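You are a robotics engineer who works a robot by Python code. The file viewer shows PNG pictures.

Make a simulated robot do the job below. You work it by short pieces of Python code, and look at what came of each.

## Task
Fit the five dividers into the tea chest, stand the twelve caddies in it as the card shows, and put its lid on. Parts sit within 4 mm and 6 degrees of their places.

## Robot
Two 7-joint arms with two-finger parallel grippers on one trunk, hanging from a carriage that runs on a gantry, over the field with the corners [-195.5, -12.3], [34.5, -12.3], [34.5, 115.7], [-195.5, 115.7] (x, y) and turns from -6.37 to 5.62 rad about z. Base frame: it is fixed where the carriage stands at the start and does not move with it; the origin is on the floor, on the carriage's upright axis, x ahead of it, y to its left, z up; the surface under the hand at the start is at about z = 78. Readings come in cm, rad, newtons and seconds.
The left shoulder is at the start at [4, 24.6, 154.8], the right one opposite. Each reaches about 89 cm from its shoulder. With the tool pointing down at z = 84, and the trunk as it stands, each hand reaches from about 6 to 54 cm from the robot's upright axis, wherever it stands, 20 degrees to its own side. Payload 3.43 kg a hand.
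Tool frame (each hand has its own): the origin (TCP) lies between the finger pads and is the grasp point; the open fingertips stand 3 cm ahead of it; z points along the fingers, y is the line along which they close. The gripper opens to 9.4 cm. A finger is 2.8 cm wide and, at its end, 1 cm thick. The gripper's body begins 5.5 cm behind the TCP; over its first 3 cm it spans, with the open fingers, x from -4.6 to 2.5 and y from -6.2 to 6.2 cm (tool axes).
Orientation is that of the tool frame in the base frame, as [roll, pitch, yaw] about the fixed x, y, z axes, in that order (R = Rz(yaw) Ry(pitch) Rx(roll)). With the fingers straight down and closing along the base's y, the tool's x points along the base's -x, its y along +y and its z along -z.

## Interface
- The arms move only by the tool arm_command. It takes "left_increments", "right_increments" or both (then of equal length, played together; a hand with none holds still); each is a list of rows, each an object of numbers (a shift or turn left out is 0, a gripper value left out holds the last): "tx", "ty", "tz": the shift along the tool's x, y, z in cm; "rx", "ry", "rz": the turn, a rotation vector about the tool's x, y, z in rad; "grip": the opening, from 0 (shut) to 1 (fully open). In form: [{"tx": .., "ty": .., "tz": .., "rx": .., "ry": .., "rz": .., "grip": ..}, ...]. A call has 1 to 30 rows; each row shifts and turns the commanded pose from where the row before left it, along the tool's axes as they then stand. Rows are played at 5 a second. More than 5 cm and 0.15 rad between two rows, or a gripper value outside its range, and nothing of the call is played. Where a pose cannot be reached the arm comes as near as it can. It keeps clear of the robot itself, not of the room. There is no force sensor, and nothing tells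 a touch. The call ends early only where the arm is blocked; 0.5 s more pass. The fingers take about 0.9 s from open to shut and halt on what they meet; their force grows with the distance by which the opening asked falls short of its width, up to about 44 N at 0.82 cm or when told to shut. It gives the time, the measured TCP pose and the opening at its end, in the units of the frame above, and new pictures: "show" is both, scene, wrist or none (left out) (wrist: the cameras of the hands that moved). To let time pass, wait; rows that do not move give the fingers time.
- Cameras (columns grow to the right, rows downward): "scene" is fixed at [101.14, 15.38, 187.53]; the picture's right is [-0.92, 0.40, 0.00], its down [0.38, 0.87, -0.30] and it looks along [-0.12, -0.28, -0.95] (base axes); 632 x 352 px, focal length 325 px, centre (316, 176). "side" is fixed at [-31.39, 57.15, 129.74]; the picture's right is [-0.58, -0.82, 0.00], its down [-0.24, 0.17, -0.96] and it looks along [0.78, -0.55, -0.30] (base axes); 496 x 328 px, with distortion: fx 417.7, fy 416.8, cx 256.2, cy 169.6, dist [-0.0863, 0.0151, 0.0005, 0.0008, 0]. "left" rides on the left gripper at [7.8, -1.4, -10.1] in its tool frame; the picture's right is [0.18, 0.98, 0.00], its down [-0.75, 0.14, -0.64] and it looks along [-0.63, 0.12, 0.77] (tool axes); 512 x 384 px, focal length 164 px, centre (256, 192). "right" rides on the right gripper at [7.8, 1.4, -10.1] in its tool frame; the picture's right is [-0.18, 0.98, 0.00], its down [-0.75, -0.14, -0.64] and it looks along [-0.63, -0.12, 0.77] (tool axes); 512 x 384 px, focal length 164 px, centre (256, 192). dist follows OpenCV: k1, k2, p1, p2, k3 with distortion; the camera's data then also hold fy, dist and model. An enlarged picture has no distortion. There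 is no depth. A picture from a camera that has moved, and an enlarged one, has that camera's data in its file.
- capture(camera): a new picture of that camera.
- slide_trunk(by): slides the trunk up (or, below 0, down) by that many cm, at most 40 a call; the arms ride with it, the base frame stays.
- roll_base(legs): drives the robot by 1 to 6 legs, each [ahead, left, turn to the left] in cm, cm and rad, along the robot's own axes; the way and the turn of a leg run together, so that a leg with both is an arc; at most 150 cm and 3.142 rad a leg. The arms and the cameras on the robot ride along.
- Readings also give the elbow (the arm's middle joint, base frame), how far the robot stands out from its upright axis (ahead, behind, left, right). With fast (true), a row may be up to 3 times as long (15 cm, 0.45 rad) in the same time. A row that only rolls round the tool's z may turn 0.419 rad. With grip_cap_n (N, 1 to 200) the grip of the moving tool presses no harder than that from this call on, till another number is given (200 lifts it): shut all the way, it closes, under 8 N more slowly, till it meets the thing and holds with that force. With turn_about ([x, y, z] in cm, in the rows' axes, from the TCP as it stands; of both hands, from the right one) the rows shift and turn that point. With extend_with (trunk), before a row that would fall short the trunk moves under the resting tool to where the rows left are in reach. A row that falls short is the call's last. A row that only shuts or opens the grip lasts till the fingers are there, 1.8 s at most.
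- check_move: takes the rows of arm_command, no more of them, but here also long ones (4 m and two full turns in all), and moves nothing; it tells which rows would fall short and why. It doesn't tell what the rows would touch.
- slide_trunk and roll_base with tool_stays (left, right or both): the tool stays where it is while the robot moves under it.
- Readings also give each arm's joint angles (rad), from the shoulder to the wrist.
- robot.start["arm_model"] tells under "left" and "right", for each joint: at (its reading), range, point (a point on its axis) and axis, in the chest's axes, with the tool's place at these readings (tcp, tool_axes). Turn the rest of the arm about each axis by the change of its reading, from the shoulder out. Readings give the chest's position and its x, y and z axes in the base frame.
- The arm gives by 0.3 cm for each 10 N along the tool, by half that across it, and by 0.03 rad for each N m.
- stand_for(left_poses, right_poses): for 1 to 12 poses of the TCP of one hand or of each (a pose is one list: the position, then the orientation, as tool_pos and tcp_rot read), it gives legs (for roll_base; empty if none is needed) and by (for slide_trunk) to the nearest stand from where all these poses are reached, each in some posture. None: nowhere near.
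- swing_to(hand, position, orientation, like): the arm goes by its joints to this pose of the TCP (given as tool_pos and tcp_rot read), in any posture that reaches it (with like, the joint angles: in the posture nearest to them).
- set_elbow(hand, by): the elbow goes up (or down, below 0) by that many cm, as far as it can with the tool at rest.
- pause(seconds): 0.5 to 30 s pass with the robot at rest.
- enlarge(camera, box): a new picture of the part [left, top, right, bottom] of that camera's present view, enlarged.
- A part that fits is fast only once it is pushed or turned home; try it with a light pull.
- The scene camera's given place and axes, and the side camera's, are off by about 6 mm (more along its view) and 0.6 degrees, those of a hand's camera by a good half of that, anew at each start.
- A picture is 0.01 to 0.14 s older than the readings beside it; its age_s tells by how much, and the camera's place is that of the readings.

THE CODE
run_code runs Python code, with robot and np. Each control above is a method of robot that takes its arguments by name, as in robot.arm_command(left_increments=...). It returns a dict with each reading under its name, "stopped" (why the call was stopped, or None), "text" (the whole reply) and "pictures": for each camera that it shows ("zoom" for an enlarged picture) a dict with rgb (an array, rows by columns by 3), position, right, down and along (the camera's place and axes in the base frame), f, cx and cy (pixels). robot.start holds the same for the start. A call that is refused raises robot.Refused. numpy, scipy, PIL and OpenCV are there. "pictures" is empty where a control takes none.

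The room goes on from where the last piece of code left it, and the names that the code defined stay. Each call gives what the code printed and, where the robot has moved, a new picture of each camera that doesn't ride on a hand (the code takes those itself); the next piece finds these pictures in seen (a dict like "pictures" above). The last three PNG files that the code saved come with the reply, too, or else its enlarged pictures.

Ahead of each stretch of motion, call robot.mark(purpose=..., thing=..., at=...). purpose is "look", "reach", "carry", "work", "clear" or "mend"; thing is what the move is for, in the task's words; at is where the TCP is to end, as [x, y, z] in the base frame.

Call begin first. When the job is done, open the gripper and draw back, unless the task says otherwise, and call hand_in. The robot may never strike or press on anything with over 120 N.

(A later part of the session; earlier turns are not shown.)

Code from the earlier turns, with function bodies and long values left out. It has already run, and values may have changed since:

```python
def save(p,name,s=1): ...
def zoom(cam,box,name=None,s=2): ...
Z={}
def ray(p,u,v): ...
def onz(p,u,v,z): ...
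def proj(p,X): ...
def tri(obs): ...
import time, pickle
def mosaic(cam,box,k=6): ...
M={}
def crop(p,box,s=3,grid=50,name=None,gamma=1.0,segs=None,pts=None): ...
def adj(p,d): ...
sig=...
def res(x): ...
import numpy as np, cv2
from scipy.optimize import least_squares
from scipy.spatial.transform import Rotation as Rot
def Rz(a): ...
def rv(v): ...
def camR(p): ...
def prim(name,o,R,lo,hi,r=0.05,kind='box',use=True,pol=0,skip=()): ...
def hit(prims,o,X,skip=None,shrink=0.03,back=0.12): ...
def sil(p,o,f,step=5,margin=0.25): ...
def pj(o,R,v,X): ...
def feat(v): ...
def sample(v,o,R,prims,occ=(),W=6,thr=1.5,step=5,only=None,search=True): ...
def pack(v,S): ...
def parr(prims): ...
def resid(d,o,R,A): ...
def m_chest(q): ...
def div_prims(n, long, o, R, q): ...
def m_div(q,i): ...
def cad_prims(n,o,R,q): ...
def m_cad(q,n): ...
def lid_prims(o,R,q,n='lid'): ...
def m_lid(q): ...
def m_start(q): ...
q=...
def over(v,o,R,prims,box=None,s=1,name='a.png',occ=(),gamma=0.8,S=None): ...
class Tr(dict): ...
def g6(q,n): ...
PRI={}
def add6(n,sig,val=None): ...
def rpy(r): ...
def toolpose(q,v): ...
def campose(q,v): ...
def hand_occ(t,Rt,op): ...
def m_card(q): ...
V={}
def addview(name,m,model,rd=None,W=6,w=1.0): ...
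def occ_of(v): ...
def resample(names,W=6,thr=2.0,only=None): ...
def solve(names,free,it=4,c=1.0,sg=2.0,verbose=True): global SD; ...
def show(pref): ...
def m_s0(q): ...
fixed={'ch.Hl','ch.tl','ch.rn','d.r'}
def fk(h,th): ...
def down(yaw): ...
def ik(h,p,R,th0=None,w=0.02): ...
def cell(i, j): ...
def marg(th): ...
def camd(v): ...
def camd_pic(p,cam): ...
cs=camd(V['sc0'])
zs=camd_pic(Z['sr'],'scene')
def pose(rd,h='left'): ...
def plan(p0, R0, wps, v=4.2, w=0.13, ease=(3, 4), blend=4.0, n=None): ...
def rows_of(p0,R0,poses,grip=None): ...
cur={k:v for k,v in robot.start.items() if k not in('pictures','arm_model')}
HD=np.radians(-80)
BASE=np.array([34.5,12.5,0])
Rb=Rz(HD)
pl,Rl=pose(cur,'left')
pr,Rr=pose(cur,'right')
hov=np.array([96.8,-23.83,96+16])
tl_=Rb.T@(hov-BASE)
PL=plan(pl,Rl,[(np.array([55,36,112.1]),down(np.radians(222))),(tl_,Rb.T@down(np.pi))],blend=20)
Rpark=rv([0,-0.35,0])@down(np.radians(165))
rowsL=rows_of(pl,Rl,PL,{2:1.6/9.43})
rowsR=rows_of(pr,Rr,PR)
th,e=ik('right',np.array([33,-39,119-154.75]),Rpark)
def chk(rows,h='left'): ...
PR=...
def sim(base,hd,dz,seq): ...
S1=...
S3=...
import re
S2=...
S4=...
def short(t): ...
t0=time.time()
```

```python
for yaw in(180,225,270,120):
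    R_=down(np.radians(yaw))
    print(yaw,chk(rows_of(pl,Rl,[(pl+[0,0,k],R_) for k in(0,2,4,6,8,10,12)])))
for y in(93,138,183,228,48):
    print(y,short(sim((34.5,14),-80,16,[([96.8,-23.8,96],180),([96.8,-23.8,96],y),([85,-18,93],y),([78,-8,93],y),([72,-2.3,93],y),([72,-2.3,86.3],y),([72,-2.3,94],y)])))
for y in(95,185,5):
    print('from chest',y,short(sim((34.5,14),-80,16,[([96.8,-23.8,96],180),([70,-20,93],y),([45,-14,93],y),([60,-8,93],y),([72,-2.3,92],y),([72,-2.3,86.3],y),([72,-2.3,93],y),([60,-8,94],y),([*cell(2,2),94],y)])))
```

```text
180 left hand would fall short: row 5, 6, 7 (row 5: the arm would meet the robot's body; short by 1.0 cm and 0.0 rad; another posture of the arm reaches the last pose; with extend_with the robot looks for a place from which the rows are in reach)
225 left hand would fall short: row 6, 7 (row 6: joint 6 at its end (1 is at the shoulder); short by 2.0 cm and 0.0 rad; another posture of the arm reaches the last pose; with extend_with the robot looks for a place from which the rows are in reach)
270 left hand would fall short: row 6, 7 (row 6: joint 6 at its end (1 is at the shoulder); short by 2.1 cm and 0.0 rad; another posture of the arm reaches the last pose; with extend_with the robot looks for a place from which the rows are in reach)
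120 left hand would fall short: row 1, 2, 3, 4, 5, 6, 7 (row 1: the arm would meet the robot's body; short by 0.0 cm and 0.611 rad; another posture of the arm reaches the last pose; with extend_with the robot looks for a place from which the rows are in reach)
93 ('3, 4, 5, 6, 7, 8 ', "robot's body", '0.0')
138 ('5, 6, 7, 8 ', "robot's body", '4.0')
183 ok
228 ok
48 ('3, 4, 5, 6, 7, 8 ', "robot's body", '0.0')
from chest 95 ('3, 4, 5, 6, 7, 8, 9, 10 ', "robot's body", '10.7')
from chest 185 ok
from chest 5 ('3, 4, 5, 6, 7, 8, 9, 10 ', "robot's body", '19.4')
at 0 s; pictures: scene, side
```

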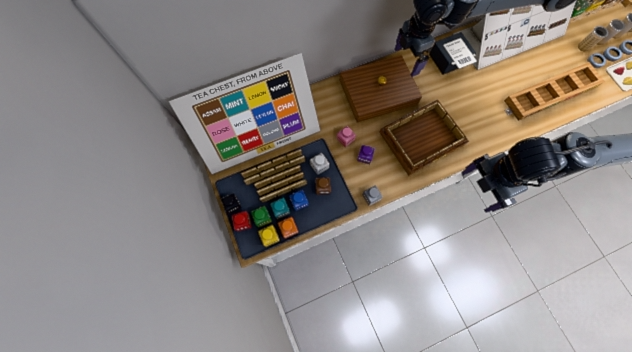

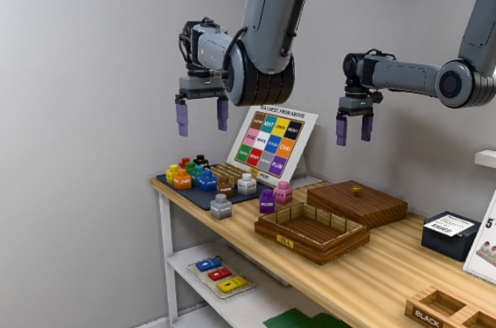

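```python
HD=np.radians(-80); BASE=np.array([34.5,13,0]); Rb=Rz(HD)
hov=np.array([96.8,-23.83,95+16]); tl_=Rb.T@(hov-BASE)
PL=plan(pl,Rl,[(np.array([55,36,111.6]),down(np.radians(222))),(tl_,Rb.T@down(np.pi))],blend=20)
rowsL=rows_of(pl,Rl,PL,{2:1.6/9.43})
for pos,tilt,yaw in[([36,-36,121],.6,165),([35,-40,120],.55,155),([38,-38,122],.6,160)]:
    Rp=down(np.radians(yaw))@rv([0,-tilt,0])
    if Rp[0,2]<0: Rp=down(np.radians(yaw))@rv([0,tilt,0])
    PR=plan(pr,Rr,[(np.array(pos,float),Rp)],n=len(PL)); rowsR=rows_of(pr,Rr,PR)
    print(pos,Rp[:,2],Rb@np.array(pos)+BASE,robot.check_move(left_increments=rowsL,right_increments=rowsR)['text'])
th_=HD; Vm=np.array([[np.sin(th_),-(1-np.cos(th_))],[1-np.cos(th_),np.sin(th_)]])/th_
leg=np.linalg.solve(Vm,BASE[:2]-[-0.0,0.0]); print(leg)
for s_ in np.linspace(.1,1,10):
    a=th_*s_; Vs=np.array([[np.sin(a),-(1-np.cos(a))],[1-np.cos(a),np.sin(a)]])/a; b=Vs@leg*s_
    print(b.round(1),(Rz(a)@np.array([38,-38,0]))[:2]+b,(Rz(a)@tl_)[:2]+b)
```

```text
[36, -36, 121] [ 0.545 -0.146 -0.825] [  5.298 -28.704 121.   ] every row is in reach
[35, -40, 120] [ 0.474 -0.221 -0.853] [  1.185 -28.414 120.   ] every row is in reach
[38, -38, 122] [ 0.531 -0.193 -0.825] [  3.676 -31.021 122.   ] every row is in reach
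[19.628 34.902]
[2.2 3.3] [ 34.541 -39.577] [56.479 51.212]
[4.8 6.3] [ 30.897 -40.657] [65.256 46.195]
[7.9 9. ] [ 27.138 -41.219] [73.25  40.006]
[11.2 11.1] [ 23.337 -41.253] [80.305 32.764]
[14.9 12.8] [ 19.568 -40.757] [86.283 24.611]
[18.7 13.9] [ 15.905 -39.742] [91.068 15.705]
[22.7 14.5] [ 12.419 -38.227] [94.567  6.22 ]
[26.7 14.6] [  9.178 -36.241] [96.712 -3.66 ]
[30.6 14.1] [  6.244 -33.823] [ 97.461 -13.742]
[34.5 13. ] [  3.676 -31.021] [ 96.8  -23.83]
at 0 s; pictures: scene, side
```

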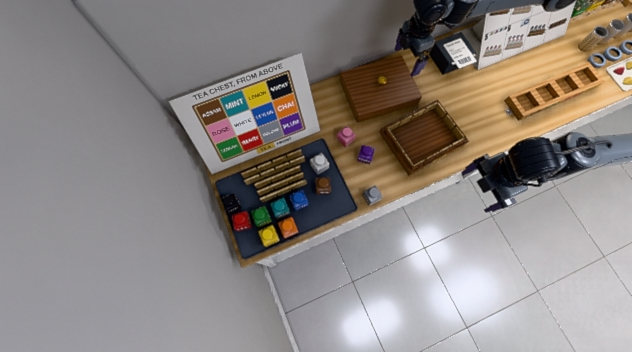

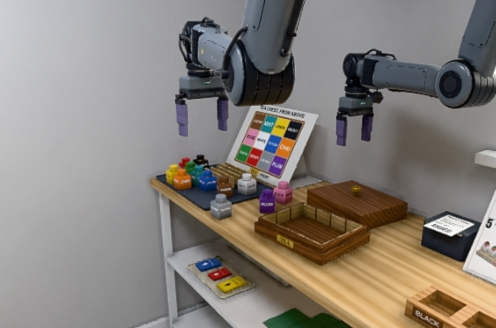

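```python
M['lf0']=mosaic('left',[110,120,400,240])
hov=np.array([96.8,-26.5,95+16]); tl_=Rb.T@(hov-BASE)
PL=plan(pl,Rl,[(np.array([55,36,111.6]),down(np.radians(222))),(tl_,Rb.T@down(np.pi))],blend=20)
rowsL=rows_of(pl,Rl,PL,{2:1.6/9.43})
Rp=down(np.radians(160))@rv([0,-.55,0])
if Rp[0,2]<0: Rp=down(np.radians(160))@rv([0,.55,0])
PR=plan(pr,Rr,[(np.array([33,-37,121.]),Rp)],n=len(PL)); rowsR=rows_of(pr,Rr,PR)
t=robot.check_move(left_increments=rowsL,right_increments=rowsR)['text']; print(t)
LOG=[]
def upd(r):
    global cur
    cur={k:v for k,v in r.items() if k not in('pictures',)}; LOG.append(cur); return r
if 'every row' in t:
    robot.mark(purpose='reach',thing='first long divider',at=[96.8,-26.5,95])
    r=upd(robot.arm_command(left_increments=rowsL,right_increments=rowsR)); print(r['text']); print(tl_)
    if not r['stopped']:
        r=upd(robot.roll_base(legs=[[float(leg[0]),float(leg[1]),float(HD)]])); print(r['text'])
```

```text
every row is in reach
t: 3.5
left_tool_pos: [49.82, 54.43, 111.17]
left_tcp_rot: [3.142, 0.0, -1.743]
left_opening: 1.62
left_joint angles: [0.421, 0.284, 0.414, 1.255, 0.38, -1.766, 0.531]
left_elbow: [19.7, 35.27, 126.88]
right_tool_pos: [33.09, -36.92, 121.2]
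right_tcp_rot: [3.139, 0.548, 2.79]
right_opening: 9.41
right_joint angles: [-0.394, -0.178, 0.337, 2.508, 0.201, -1.531, -0.237]
right_elbow: [-5.93, -19.78, 122.77]
left joints allow a turn about the tool's z of: [0.873, -3.316]
right joints allow a turn about the tool's z of: [3.491, -0.175]
trunk travel left (down, up): [-78.1, 0.0]
robot x, y, heading: [-0.1, 0.03, 0.0]
stands out: [55.2, 14.2, 59.9, 43.3]
chest position: [0.05, -0.02, 154.76]
chest axes: [[1.0, 0.0, 0.0001], [0.0, 1.0, 0.0], [-0.0001, 0.0, 1.0]]
[ 49.718  54.494 111.   ]
t: 7.4
left_tool_pos: [96.6, -26.83, 111.04]
left_tcp_rot: [3.141, -0.001, -3.141]
left_opening: 1.62
left_joint angles: [0.417, 0.284, 0.412, 1.257, 0.38, -1.766, 0.531]
left_elbow: [72.94, -0.8, 126.7]
right_tool_pos: [3.72, -26.21, 121.28]
right_tcp_rot: [3.141, 0.545, 1.392]
right_opening: 9.41
right_joint angles: [-0.393, -0.178, 0.337, 2.508, 0.199, -1.531, -0.237]
right_elbow: [14.13, 15.69, 122.49]
trunk travel left (down, up): [-78.1, 0.0]
robot x, y, heading: [34.82, 12.95, -1.4]
stands out: [55.2, 14.2, 59.9, 43.3]
chest position: [34.58, 12.73, 154.83]
chest axes: [[0.1722, -0.9851, -0.0001], [0.9851, 0.1722, -0.0001], [0.0001, -0.0001, 1.0]]
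cut short: leg 1
at 7 s; pictures: scene, side, 143_zoom.png, 144_zoom.png, 145_zoom.png
```

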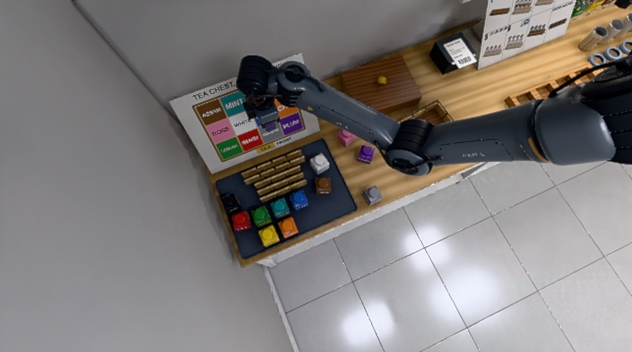

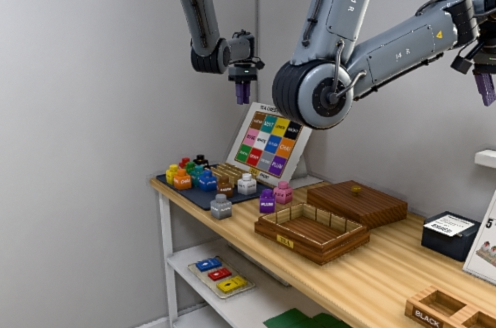

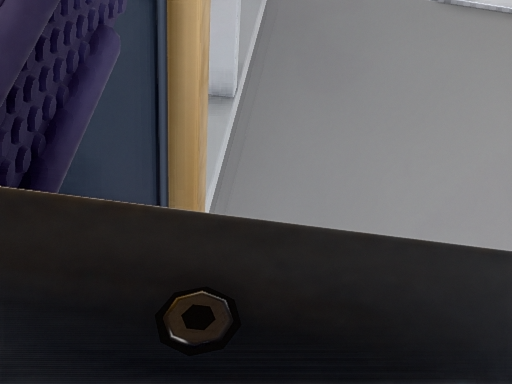

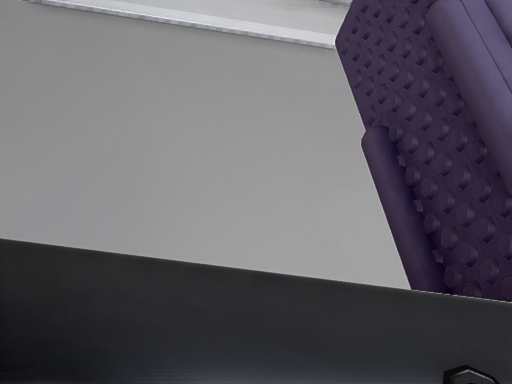

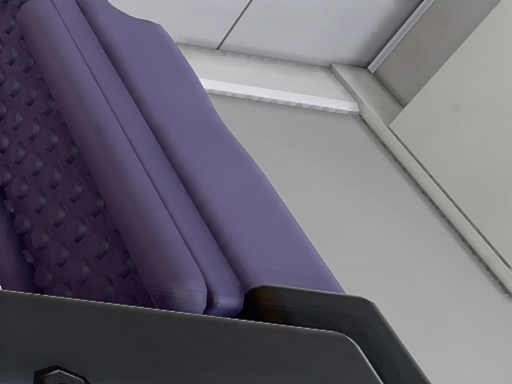

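```python
M['l1']=mosaic('left',[20,0,420,235])
addview('l1',M['l1'],m_s0,cur)
robot.mark(purpose='reach',thing='first long divider',at=[96.6,-26.8,95])
r=upd(robot.slide_trunk(by=-16)); print(r['text'])
M['l2']=mosaic('left',[20,0,490,240])
addview('l2',M['l2'],m_s0,cur)
over(V['l1'],*campose(q,V['l1']),m_s0(q),name='a.png',occ=occ_of(V['l1']),s=0.75)
over(V['l2'],*campose(q,V['l2']),m_s0(q),name='b.png',occ=occ_of(V['l2']),s=0.7);
```

```text
t: 9.9
left_tool_pos: [96.76, -26.89, 95.17]
left_tcp_rot: [3.141, 0.0, -3.141]
left_opening: 1.62
left_joint angles: [0.419, 0.283, 0.412, 1.257, 0.38, -1.766, 0.531]
left_elbow: [72.6, -0.39, 110.7]
right_tool_pos: [3.84, -26.13, 105.35]
right_tcp_rot: [3.141, 0.545, 1.392]
right_opening: 9.41
right_joint angles: [-0.393, -0.18, 0.339, 2.508, 0.192, -1.532, -0.232]
right_elbow: [14.06, 15.78, 106.75]
trunk travel left (down, up): [-62.1, 16.0]
robot x, y, heading: [34.85, 12.95, -1.4]
stands out: [55.2, 14.2, 59.9, 43.3]
chest position: [34.55, 12.78, 138.85]
chest axes: [[0.172, -0.9851, 0.0], [0.9851, 0.172, 0.0], [0.0, 0.0, 1.0]]
at 10 s; pictures: scene, side, a.png, b.png
```

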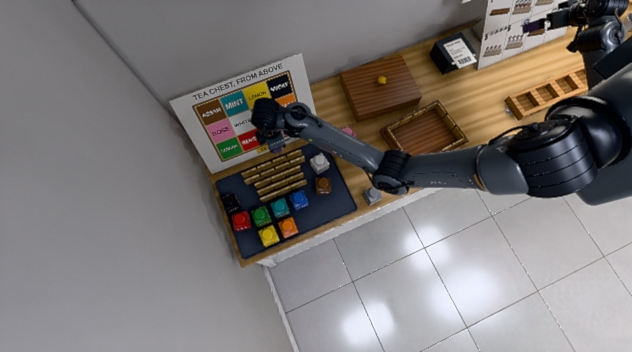

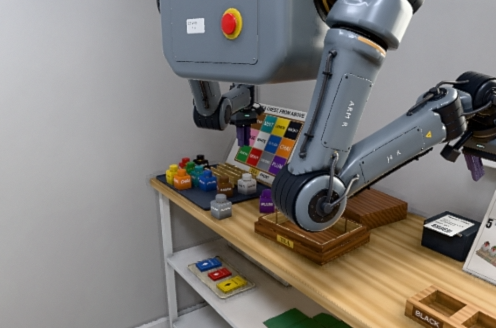

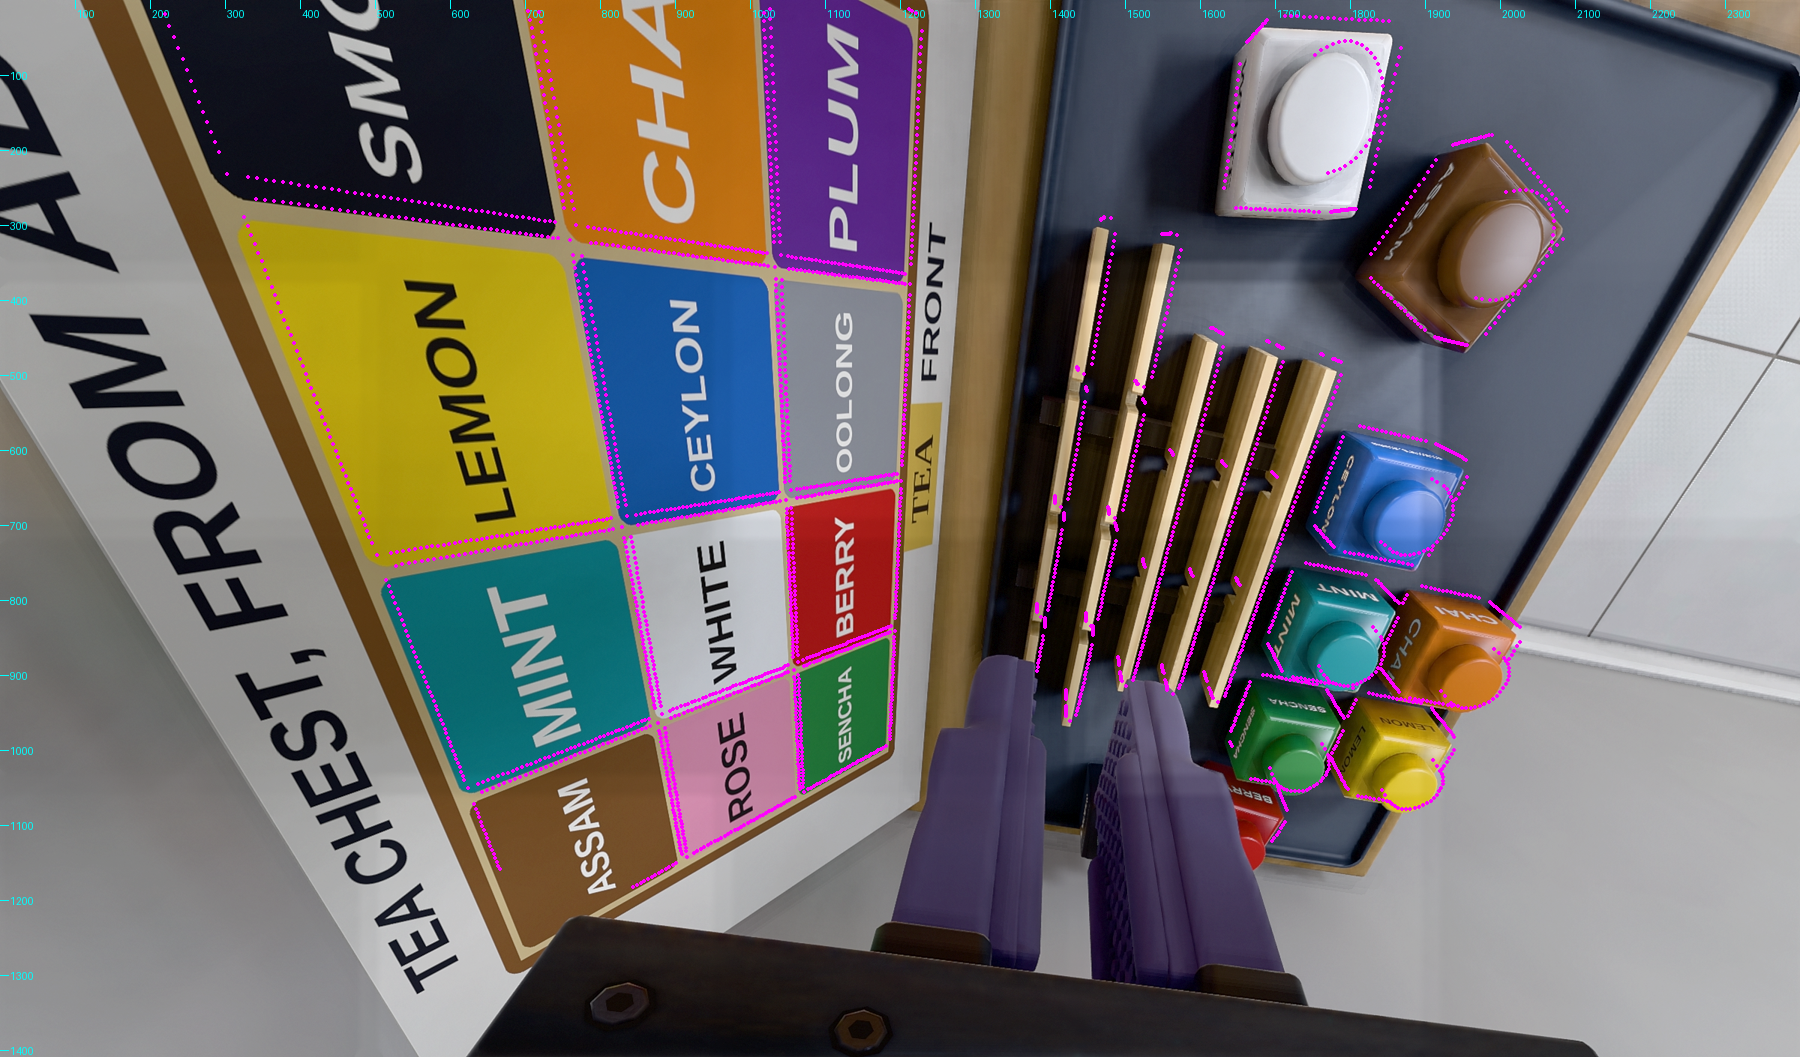

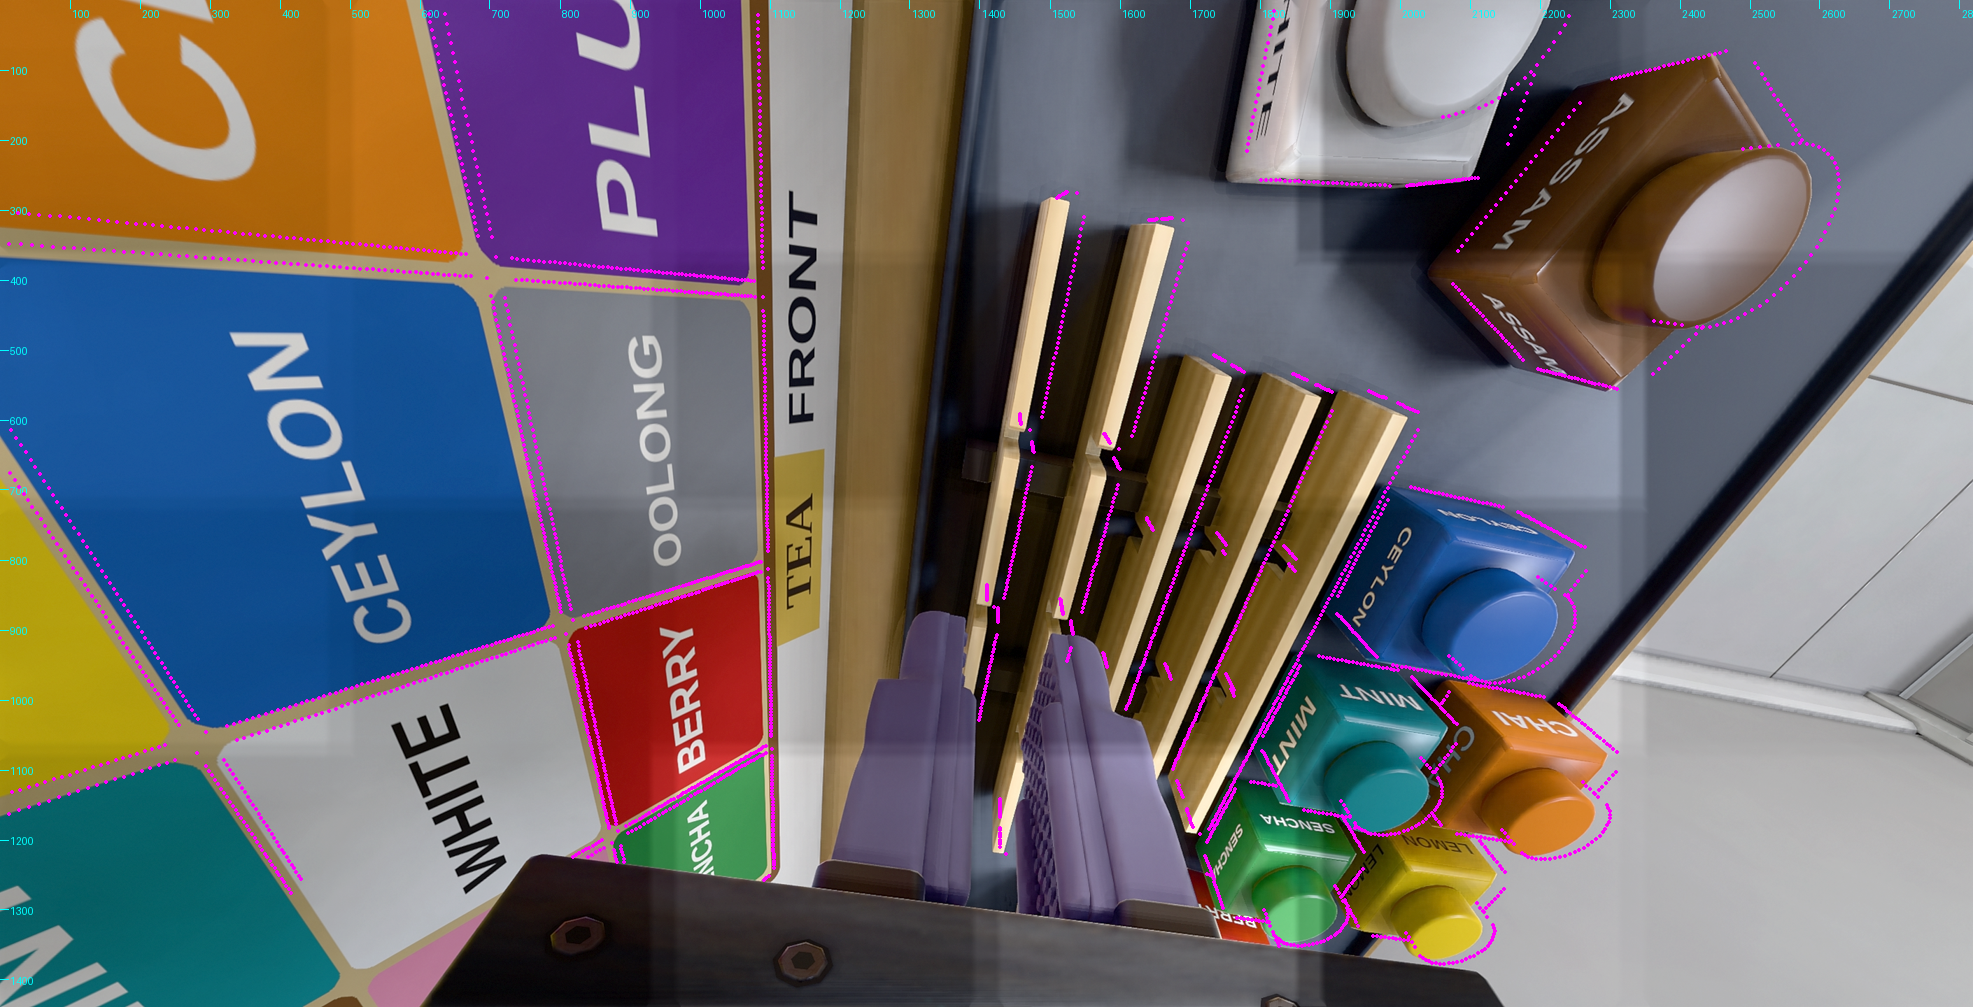

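```python
def setsig(n,s):
    for i in range(6): PRI['v%s.%d'%(n,i)]=(0,s[i])
# coarse start for the two new views
for n in('l1','l2'):
    setsig(n,[.6,.6,.3,.01,.01,.01]); q['v%s.0'%n]=-0.25; q['v%s.1'%n]=0.35
    for W,c in[(12,8),(8,4),(5,2),(3,1.2)]:
        resample([n],W); solve([n],lambda k:k.startswith('v'+n+'.'),it=3,c=c)
    show('v'+n)
over(V['l2'],*campose(q,V['l2']),m_s0(q),name='b.png',occ=occ_of(V['l2']),s=0.7);
```

```text
{'l1': (2951, 0.61)}
{'l1': (2978, 0.3)}
{'l1': (2966, 0.25)}
{'l1': (2951, 0.24)}
vl1.0=-0.370(0.007)  vl1.1=0.256(0.010)  vl1.2=-0.084(0.004)  vl1.3=-0.001(0.000)  vl1.4=-0.001(0.000)  vl1.5=-0.002(0.000)
{'l2': (2809, 0.51)}
{'l2': (2848, 0.49)}
{'l2': (2819, 0.42)}
{'l2': (2790, 0.37)}
vl2.0=-0.186(0.003)  vl2.1=0.330(0.004)  vl2.2=0.136(0.002)  vl2.3=0.002(0.000)  vl2.4=-0.002(0.000)  vl2.5=-0.002(0.000)
at 10 s; pictures: b.png
```

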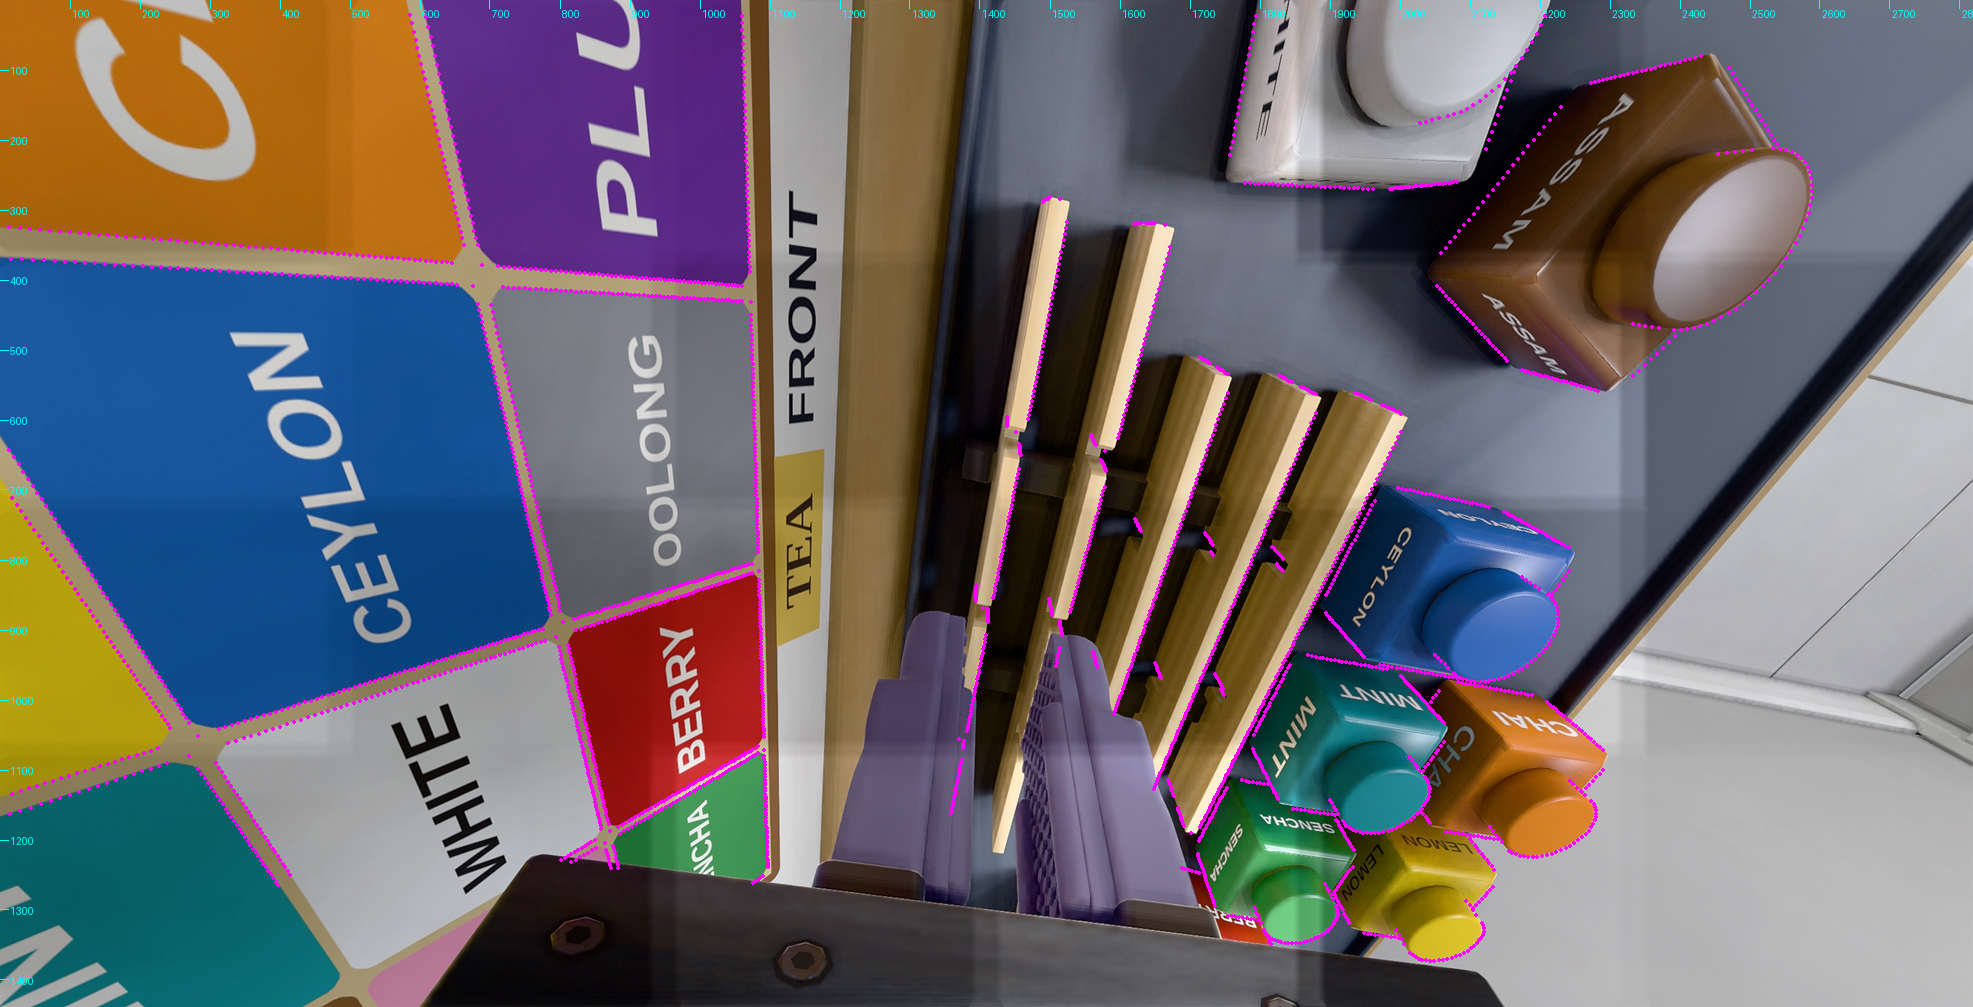

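```python
def occ_of(v):
    P=[]
    if 'rd' in v:
        for h in('left','right'):
            t,Rt=toolpose(q,v) if v['cam']==h else (np.array(v['rd'][h+'_tool_pos']),rpy(v['rd'][h+'_tcp_rot']))
            P+=hand_occ(t,Rt,v['rd'][h+'_opening'])
    return P+v.get('occ',[])
for n in('l0','l1','l2'):
    v=V[n]; print(n,v['position'],v['tcp'],v['Rt'].T@(v['position']-v['tcp']),(v['Rt'].T@v['R0']).round(4).ravel(),v['f'],set(t[0] for t in v['tiles']))
for n in('l0','r0'): setsig(n,[.4,.4,.08,.0012,.0012,.005])
for n in('l1','l2'): setsig(n,[.07,.07,.07,.0012,.0012,.0012])
for c in('scene','side'):
    for i in range(3): PRI['%s.%d'%(c,i)]=(0,sig['sc0'][i]*1.3)
ALL=['sc0','sd0','l0','r0','l1','l2']
t0=time.time()
for W,c in[(4,1.5),(3,1.0)]:
    resample(ALL,W); solve(ALL,lambda k:k not in fixed,it=4,c=c)
print(time.time()-t0)
for p in['zt','tt','ch.','d','c.','lid','k.','scene','side','left','right','vl0','vr0','vl1','vl2']: show(p)
for n in ALL: print(n,campose(q,V[n])[0])
```

```text
l0 [ 47.64  10.15 122.25] [ 55.42  11.7  112.16] [  7.771  -1.551 -10.097] [ 0.182 -0.754 -0.631  0.983  0.139  0.118 -0.001 -0.642  0.767] 985.9 {985.9, 985.1}
l1 [ 88.99 -28.29 121.2 ] [ 96.6  -26.83 111.04] [  7.621  -1.449 -10.153] [ 0.182 -0.754 -0.631  0.983  0.139  0.118 -0.001 -0.642  0.767] 985.9 {985.9, 985.1}
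l2 [ 88.85 -28.37 105.2 ] [ 96.76 -26.89  95.17] [  7.911  -1.469 -10.031] [ 0.182 -0.755 -0.63   0.983  0.141  0.115  0.002 -0.64   0.768] 985.9 {985.9, 985.1}
{'sc0': (3273, 0.21), 'sd0': (2549, 0.22), 'l0': (959, 0.14), 'r0': (1132, 0.11), 'l1': (2913, 0.12), 'l2': (2758, 0.11)}
{'sc0': (3244, 0.19), 'sd0': (2525, 0.19), 'l0': (972, 0.13), 'r0': (1129, 0.1), 'l1': (2929, 0.1), 'l2': (2837, 0.11)}
19.083545446395874
zt=78.047(0.199)
tt=0.411(0.018)
ch.x=45.010(0.154)  ch.y=-14.745(0.134)  ch.a=0.088(0.002)  ch.Ao=12.516(0.035)  ch.Bo=9.765(0.029)  ch.Ho=3.262(0.026)  ch.Aw=11.013(0.031)  ch.Bw=8.269(0.024)  ch.Hl=5.000(0.000)  ch.tn=0.280(0.009)  ch.Hn=4.770(0.022)  ch.Hf=0.909(0.018)  ch.p=5.488(0.016)  ch.w=0.615(0.009)  ch.tl=0.600(0.000)  ch.rn=0.050(0.000)
d.t=0.545(0.010)  d.h=4.207(0.020)  d.wn=0.579(0.016)  d.Ll=21.959(0.063)  d.Ls=16.477(0.047)  d.r=0.080(0.000)  d0.x=99.105(0.108)  d0.y=-26.673(0.107)  d0.a=0.001(0.002)  d0.l=0.004(0.006)  d1.x=99.098(0.107)  d1.y=-23.956(0.108)  d1.a=0.001(0.002)  d1.l=0.008(0.009)  d2.x=99.101(0.106)  d2.y=-21.277(0.105)  d2.a=0.001(0.002)  d2.l=0.004(0.006)  d3.x=99.099(0.105)  d3.y=-18.586(0.104)  d3.a=0.001(0.002)  d3.l=0.003(0.006)  d4.x=99.099(0.105)  d4.y=-15.896(0.105)  d4.a=0.001(0.002)  d4.l=0.002(0.006)
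c.a=2.398(0.008)  c.rc=1.590(0.006)  c.hb=4.691(0.021)  c.hc=6.745(0.030)  c.r=0.236(0.018)  c.r2=0.195(0.041)
lid.x=50.753(0.152)  lid.y=-38.769(0.136)  lid.a=-0.095(0.002)  lid.A=12.502(0.035)  lid.B=9.774(0.027)  lid.H=5.233(0.026)  lid.rk=1.498(0.017)  lid.Hk=8.292(0.070)  lid.Hk0=6.825(0.097)  lid.r=0.461(0.128)
k.x=99.102(0.117)  k.y=-39.841(0.117)  k.z=91.166(0.189)  k.a=0.001(0.002)  k.t=-1.047(0.001)  k.px=7.582(0.021)  k.py=7.309(0.020)  k.hx=3.628(0.010)  k.hy=3.530(0.010)
scene.0=-0.080(0.145)  scene.1=-0.464(0.149)  scene.2=0.009(0.301)  scene.3=0.004(0.001)  scene.4=0.003(0.001)  scene.5=0.001(0.002)
side.0=0.027(0.321)  side.1=0.207(0.194)  side.2=-0.251(0.404)  side.3=0.003(0.000)  side.4=-0.003(0.002)  side.5=0.003(0.001)
left.0=0.066(0.110)  left.1=-0.069(0.139)  left.2=0.185(0.170)  left.3=-0.000(0.001)  left.4=0.001(0.002)  left.5=-0.000(0.002)
right.0=0.006(0.216)  right.1=0.036(0.201)  right.2=-0.292(0.244)  right.3=-0.003(0.001)  right.4=-0.001(0.003)  right.5=0.001(0.003)
vl0.0=0.036(0.146)  vl0.1=-0.062(0.146)  vl0.2=0.005(0.056)  vl0.3=-0.000(0.001)  vl0.4=0.001(0.001)  vl0.5=0.002(0.001)
vr0.0=-0.112(0.260)  vr0.1=0.038(0.237)  vr0.2=0.011(0.078)  vr0.3=-0.000(0.001)  vr0.4=-0.000(0.001)  vr0.5=-0.001(0.004)
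vl1.0=-0.093(0.049)  vl1.1=-0.037(0.049)  vl1.2=-0.071(0.047)  vl1.3=-0.001(0.001)  vl1.4=0.000(0.001)  vl1.5=0.000(0.001)
vl2.0=0.091(0.049)  vl2.1=0.044(0.049)  vl2.2=0.059(0.051)  vl2.3=0.001(0.001)  vl2.4=-0.001(0.001)  vl2.5=-0.000(0.001)
sc0 [101.034  14.94  187.662]
sd0 [-31.651  57.302 129.617]
l0 [ 47.739  10.151 122.075]
r0 [ 40.572 -32.079 115.067]
l1 [ 88.951 -28.241 120.945]
l2 [ 88.984 -28.261 105.064]
at 10 s; pictures: none, as the robot has not moved
```

```python
r=robot.capture(camera='left'); print(r.keys(), r['text']); p=r['pictures']['left']; print({k:v for k,v in p.items() if k!='rgb'})
r=robot.capture(camera='left'); p=r['pictures']['left']; print({k:v for k,v in p.items() if k!='rgb'})
p=robot.start['pictures']['left']; print({k:v for k,v in p.items() if k!='rgb'})
crop(M['l2'],[1100,820,1780,1360],2,name='a.png',gamma=0.7)
crop(M['lf0'],[200,50,1740,720],1,name='b.png',gamma=0.7,grid=100);
```

```text
dict_keys(['stopped', 'text', 'taken', 'pictures']) taken
{'position': array([ 88.85, -28.37, 105.2 ]), 'right': array([-0.183,  0.983, -0.001]), 'down': array([0.755, 0.141, 0.64 ]), 'along': array([ 0.63 ,  0.116, -0.768]), 'f': 164.3, 'cx': 256.0, 'cy': 192.0, 'age_s': 0.045}
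{'position': array([ 88.85, -28.37, 105.2 ]), 'right': array([-0.183,  0.983, -0.001]), 'down': array([0.755, 0.141, 0.64 ]), 'along': array([ 0.63 ,  0.116, -0.768]), 'f': 164.3, 'cx': 256.0, 'cy': 192.0, 'age_s': 0.045}
{'position': array([ 47.64,  10.15, 122.25]), 'right': array([-0.183,  0.983,  0.   ]), 'down': array([0.753, 0.14 , 0.642]), 'along': array([ 0.632,  0.118, -0.766]), 'f': 164.3, 'cx': 256.0, 'cy': 192.0, 'age_s': 0.046}
at 10 s; pictures: a.png, b.png
```

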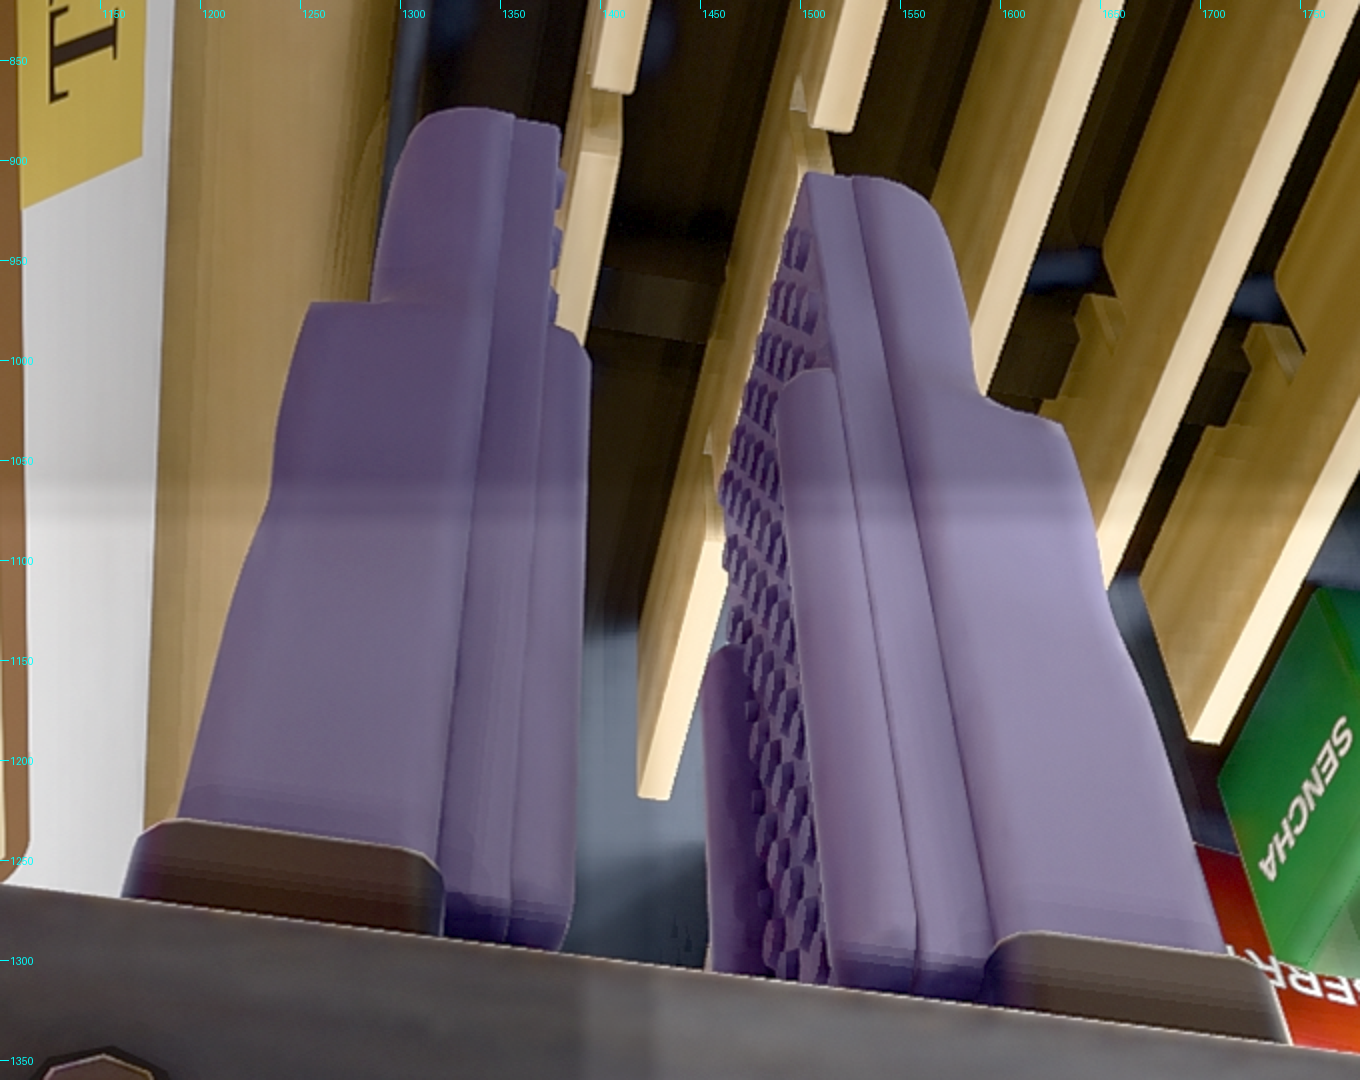

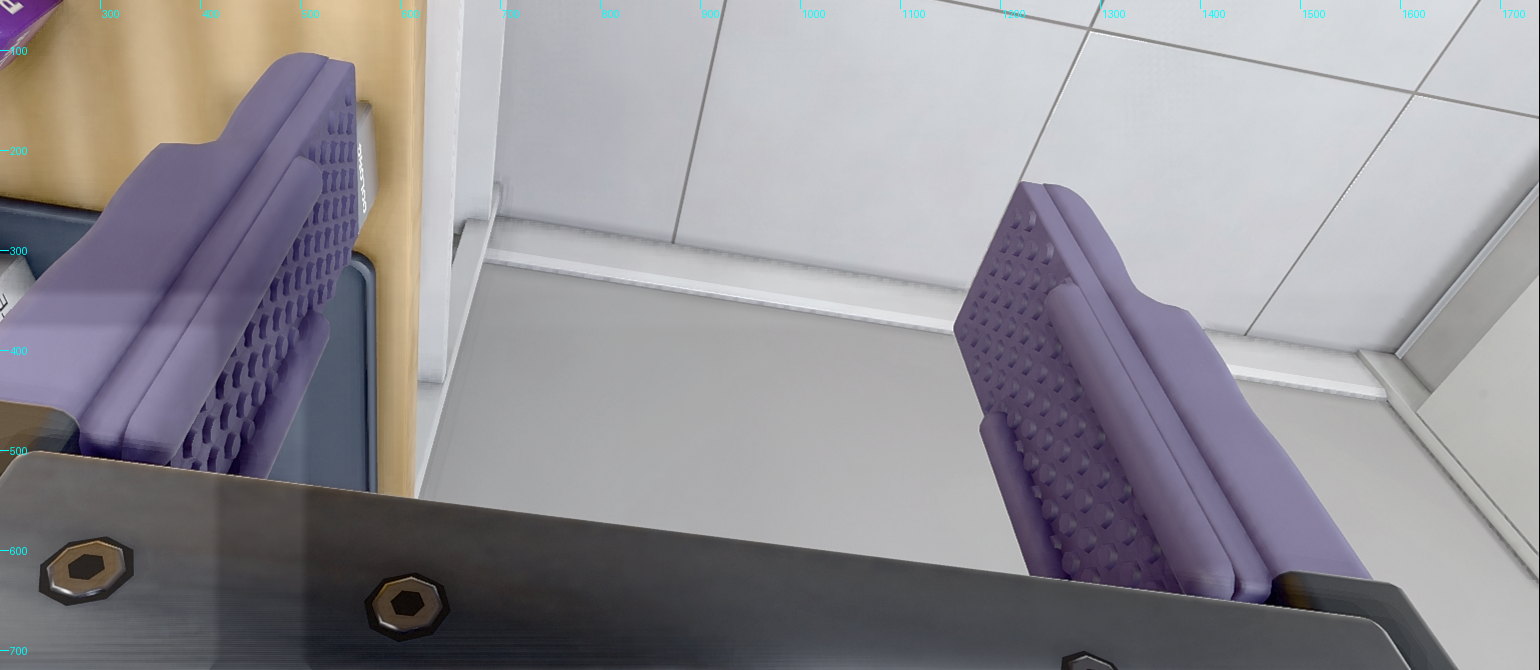

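```python
Rm0=np.mean([V[n]['Rt'].T@V[n]['R0'] for n in('l0','l1','l2')],0); U_,_,V_=np.linalg.svd(Rm0); Rm0=U_@V_
tm0=np.array([7.8,-1.45,-10.1]); print(Rm0)
A_,B_=M['lf0'],M['l2']
FO={'tipN':[(A_,9.43,-1,(555,114)),(A_,9.43,1,(1222,232)),(B_,1.62,-1,(1380,883.5)),(B_,1.62,1,(1502.5,906.5))],
'seam':[(A_,9.43,-1,(527,106)),(A_,9.43,1,(1244,234)),(B_,1.62,-1,(1357,877.5)),(B_,1.62,1,(1526.5,908.5))],
'step':[(A_,9.43,-1,(360,193)),(A_,9.43,1,(1388,360)),(B_,1.62,-1,(1255,971)),(B_,1.62,1,(1631,1031.5))],
'tipF':[(A_,9.43,1,(1154,378)),(B_,1.62,1,(1459,1066))],
'ridge':[(A_,9.43,-1,(521,228)),(A_,9.43,1,(1245,352)),(B_,1.62,-1,(1395,999)),(B_,1.62,1,(1489,1018))],
'ridgeF':[(A_,9.43,1,(1180,476)),(B_,1.62,1,(1451,1156))]}
fn=list(FO)
def fres(x):
    o=tm0+x[:3]; R=Rm0@rv(x[3:6]); F=x[6:].reshape(-1,3); r=[]
    for n,Pp in zip(fn,F):
        for v,op,s_,uv in FO[n]:
            X=np.array([[Pp[0],s_*(op/2+Pp[1]),Pp[2]]]); r+=list((pj(o,R,v,X)[0][0]-uv)/(1.0 if n in('tipN','seam','step','tipF') else 4))
    r+=list(x[:3]/0.3)+list(x[3:6]/0.004)
    r+=[(F[0,0]+F[3,0])/0.02,(F[0,2]-F[3,2])/0.02,(F[0,1]-F[3,1])/0.02,(F[0,2]-3.0)/0.1,(F[4,0]+F[5,0])/0.2]
    return np.array(r)
s=least_squares(fres,np.r_[np.zeros(6),[1.1,0,3,1.1,.3,3,1.4,1.5,.4,-1.1,0,3,1.3,-.1,.4,-1.3,-.1,.4]])
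print('cam in tool',tm0+s.x[:3],s.x[3:6],np.sqrt(np.diag(np.linalg.inv(s.jac.T@s.jac)))[:6])
for n,Pp in zip(fn,s.x[6:].reshape(-1,3)): print(n,Pp)
print(s.fun.round(1))
print('global fit:',np.array([7.77,-1.49,-10.09])+Rm0@g6(q,'left')[:3],g6(q,'left')[3:])
FS=s.x.copy()
```

```text
[[ 0.182 -0.754 -0.631]
 [ 0.983  0.14   0.117]
 [-0.    -0.641  0.767]]
cam in tool [ 7.323 -1.499 -9.941] [-0.001  0.002 -0.002] [0.057 0.033 0.103 0.004 0.002 0.001]
tipN [1.38  0.062 2.982]
seam [1.415 0.405 2.979]
step [1.394 1.452 0.107]
tipF [-1.378  0.057  2.979]
ridge [ 1.101 -0.215  0.38 ]
ridgeF [-1.13  -0.228  0.346]
[-1.2  0.  -0.4 -0.4  0.5  0.9 -0.2 -0.7  0.6  0.9  0.7 -0.5 -0.5  0.3 -0.  -0.7  0.3 -0.2  0.2  0.4 -0.1 -0.5 -0.2  0.3 -1.1  2.1  1.3 -2.1  0.5  0.3  0.6
 -1.3 -0.3  1.   0.1  0.1  0.1 -0.2 -0.1  0.1 -1.6 -0.2  0.5 -0.2  0.6 -0.5  0.1  0.2  0.3 -0.2 -0.1]
global fit: [ 7.717 -1.413 -9.904] [-0.     0.001 -0.   ]
at 10 s; pictures: none, as the robot has not moved
```

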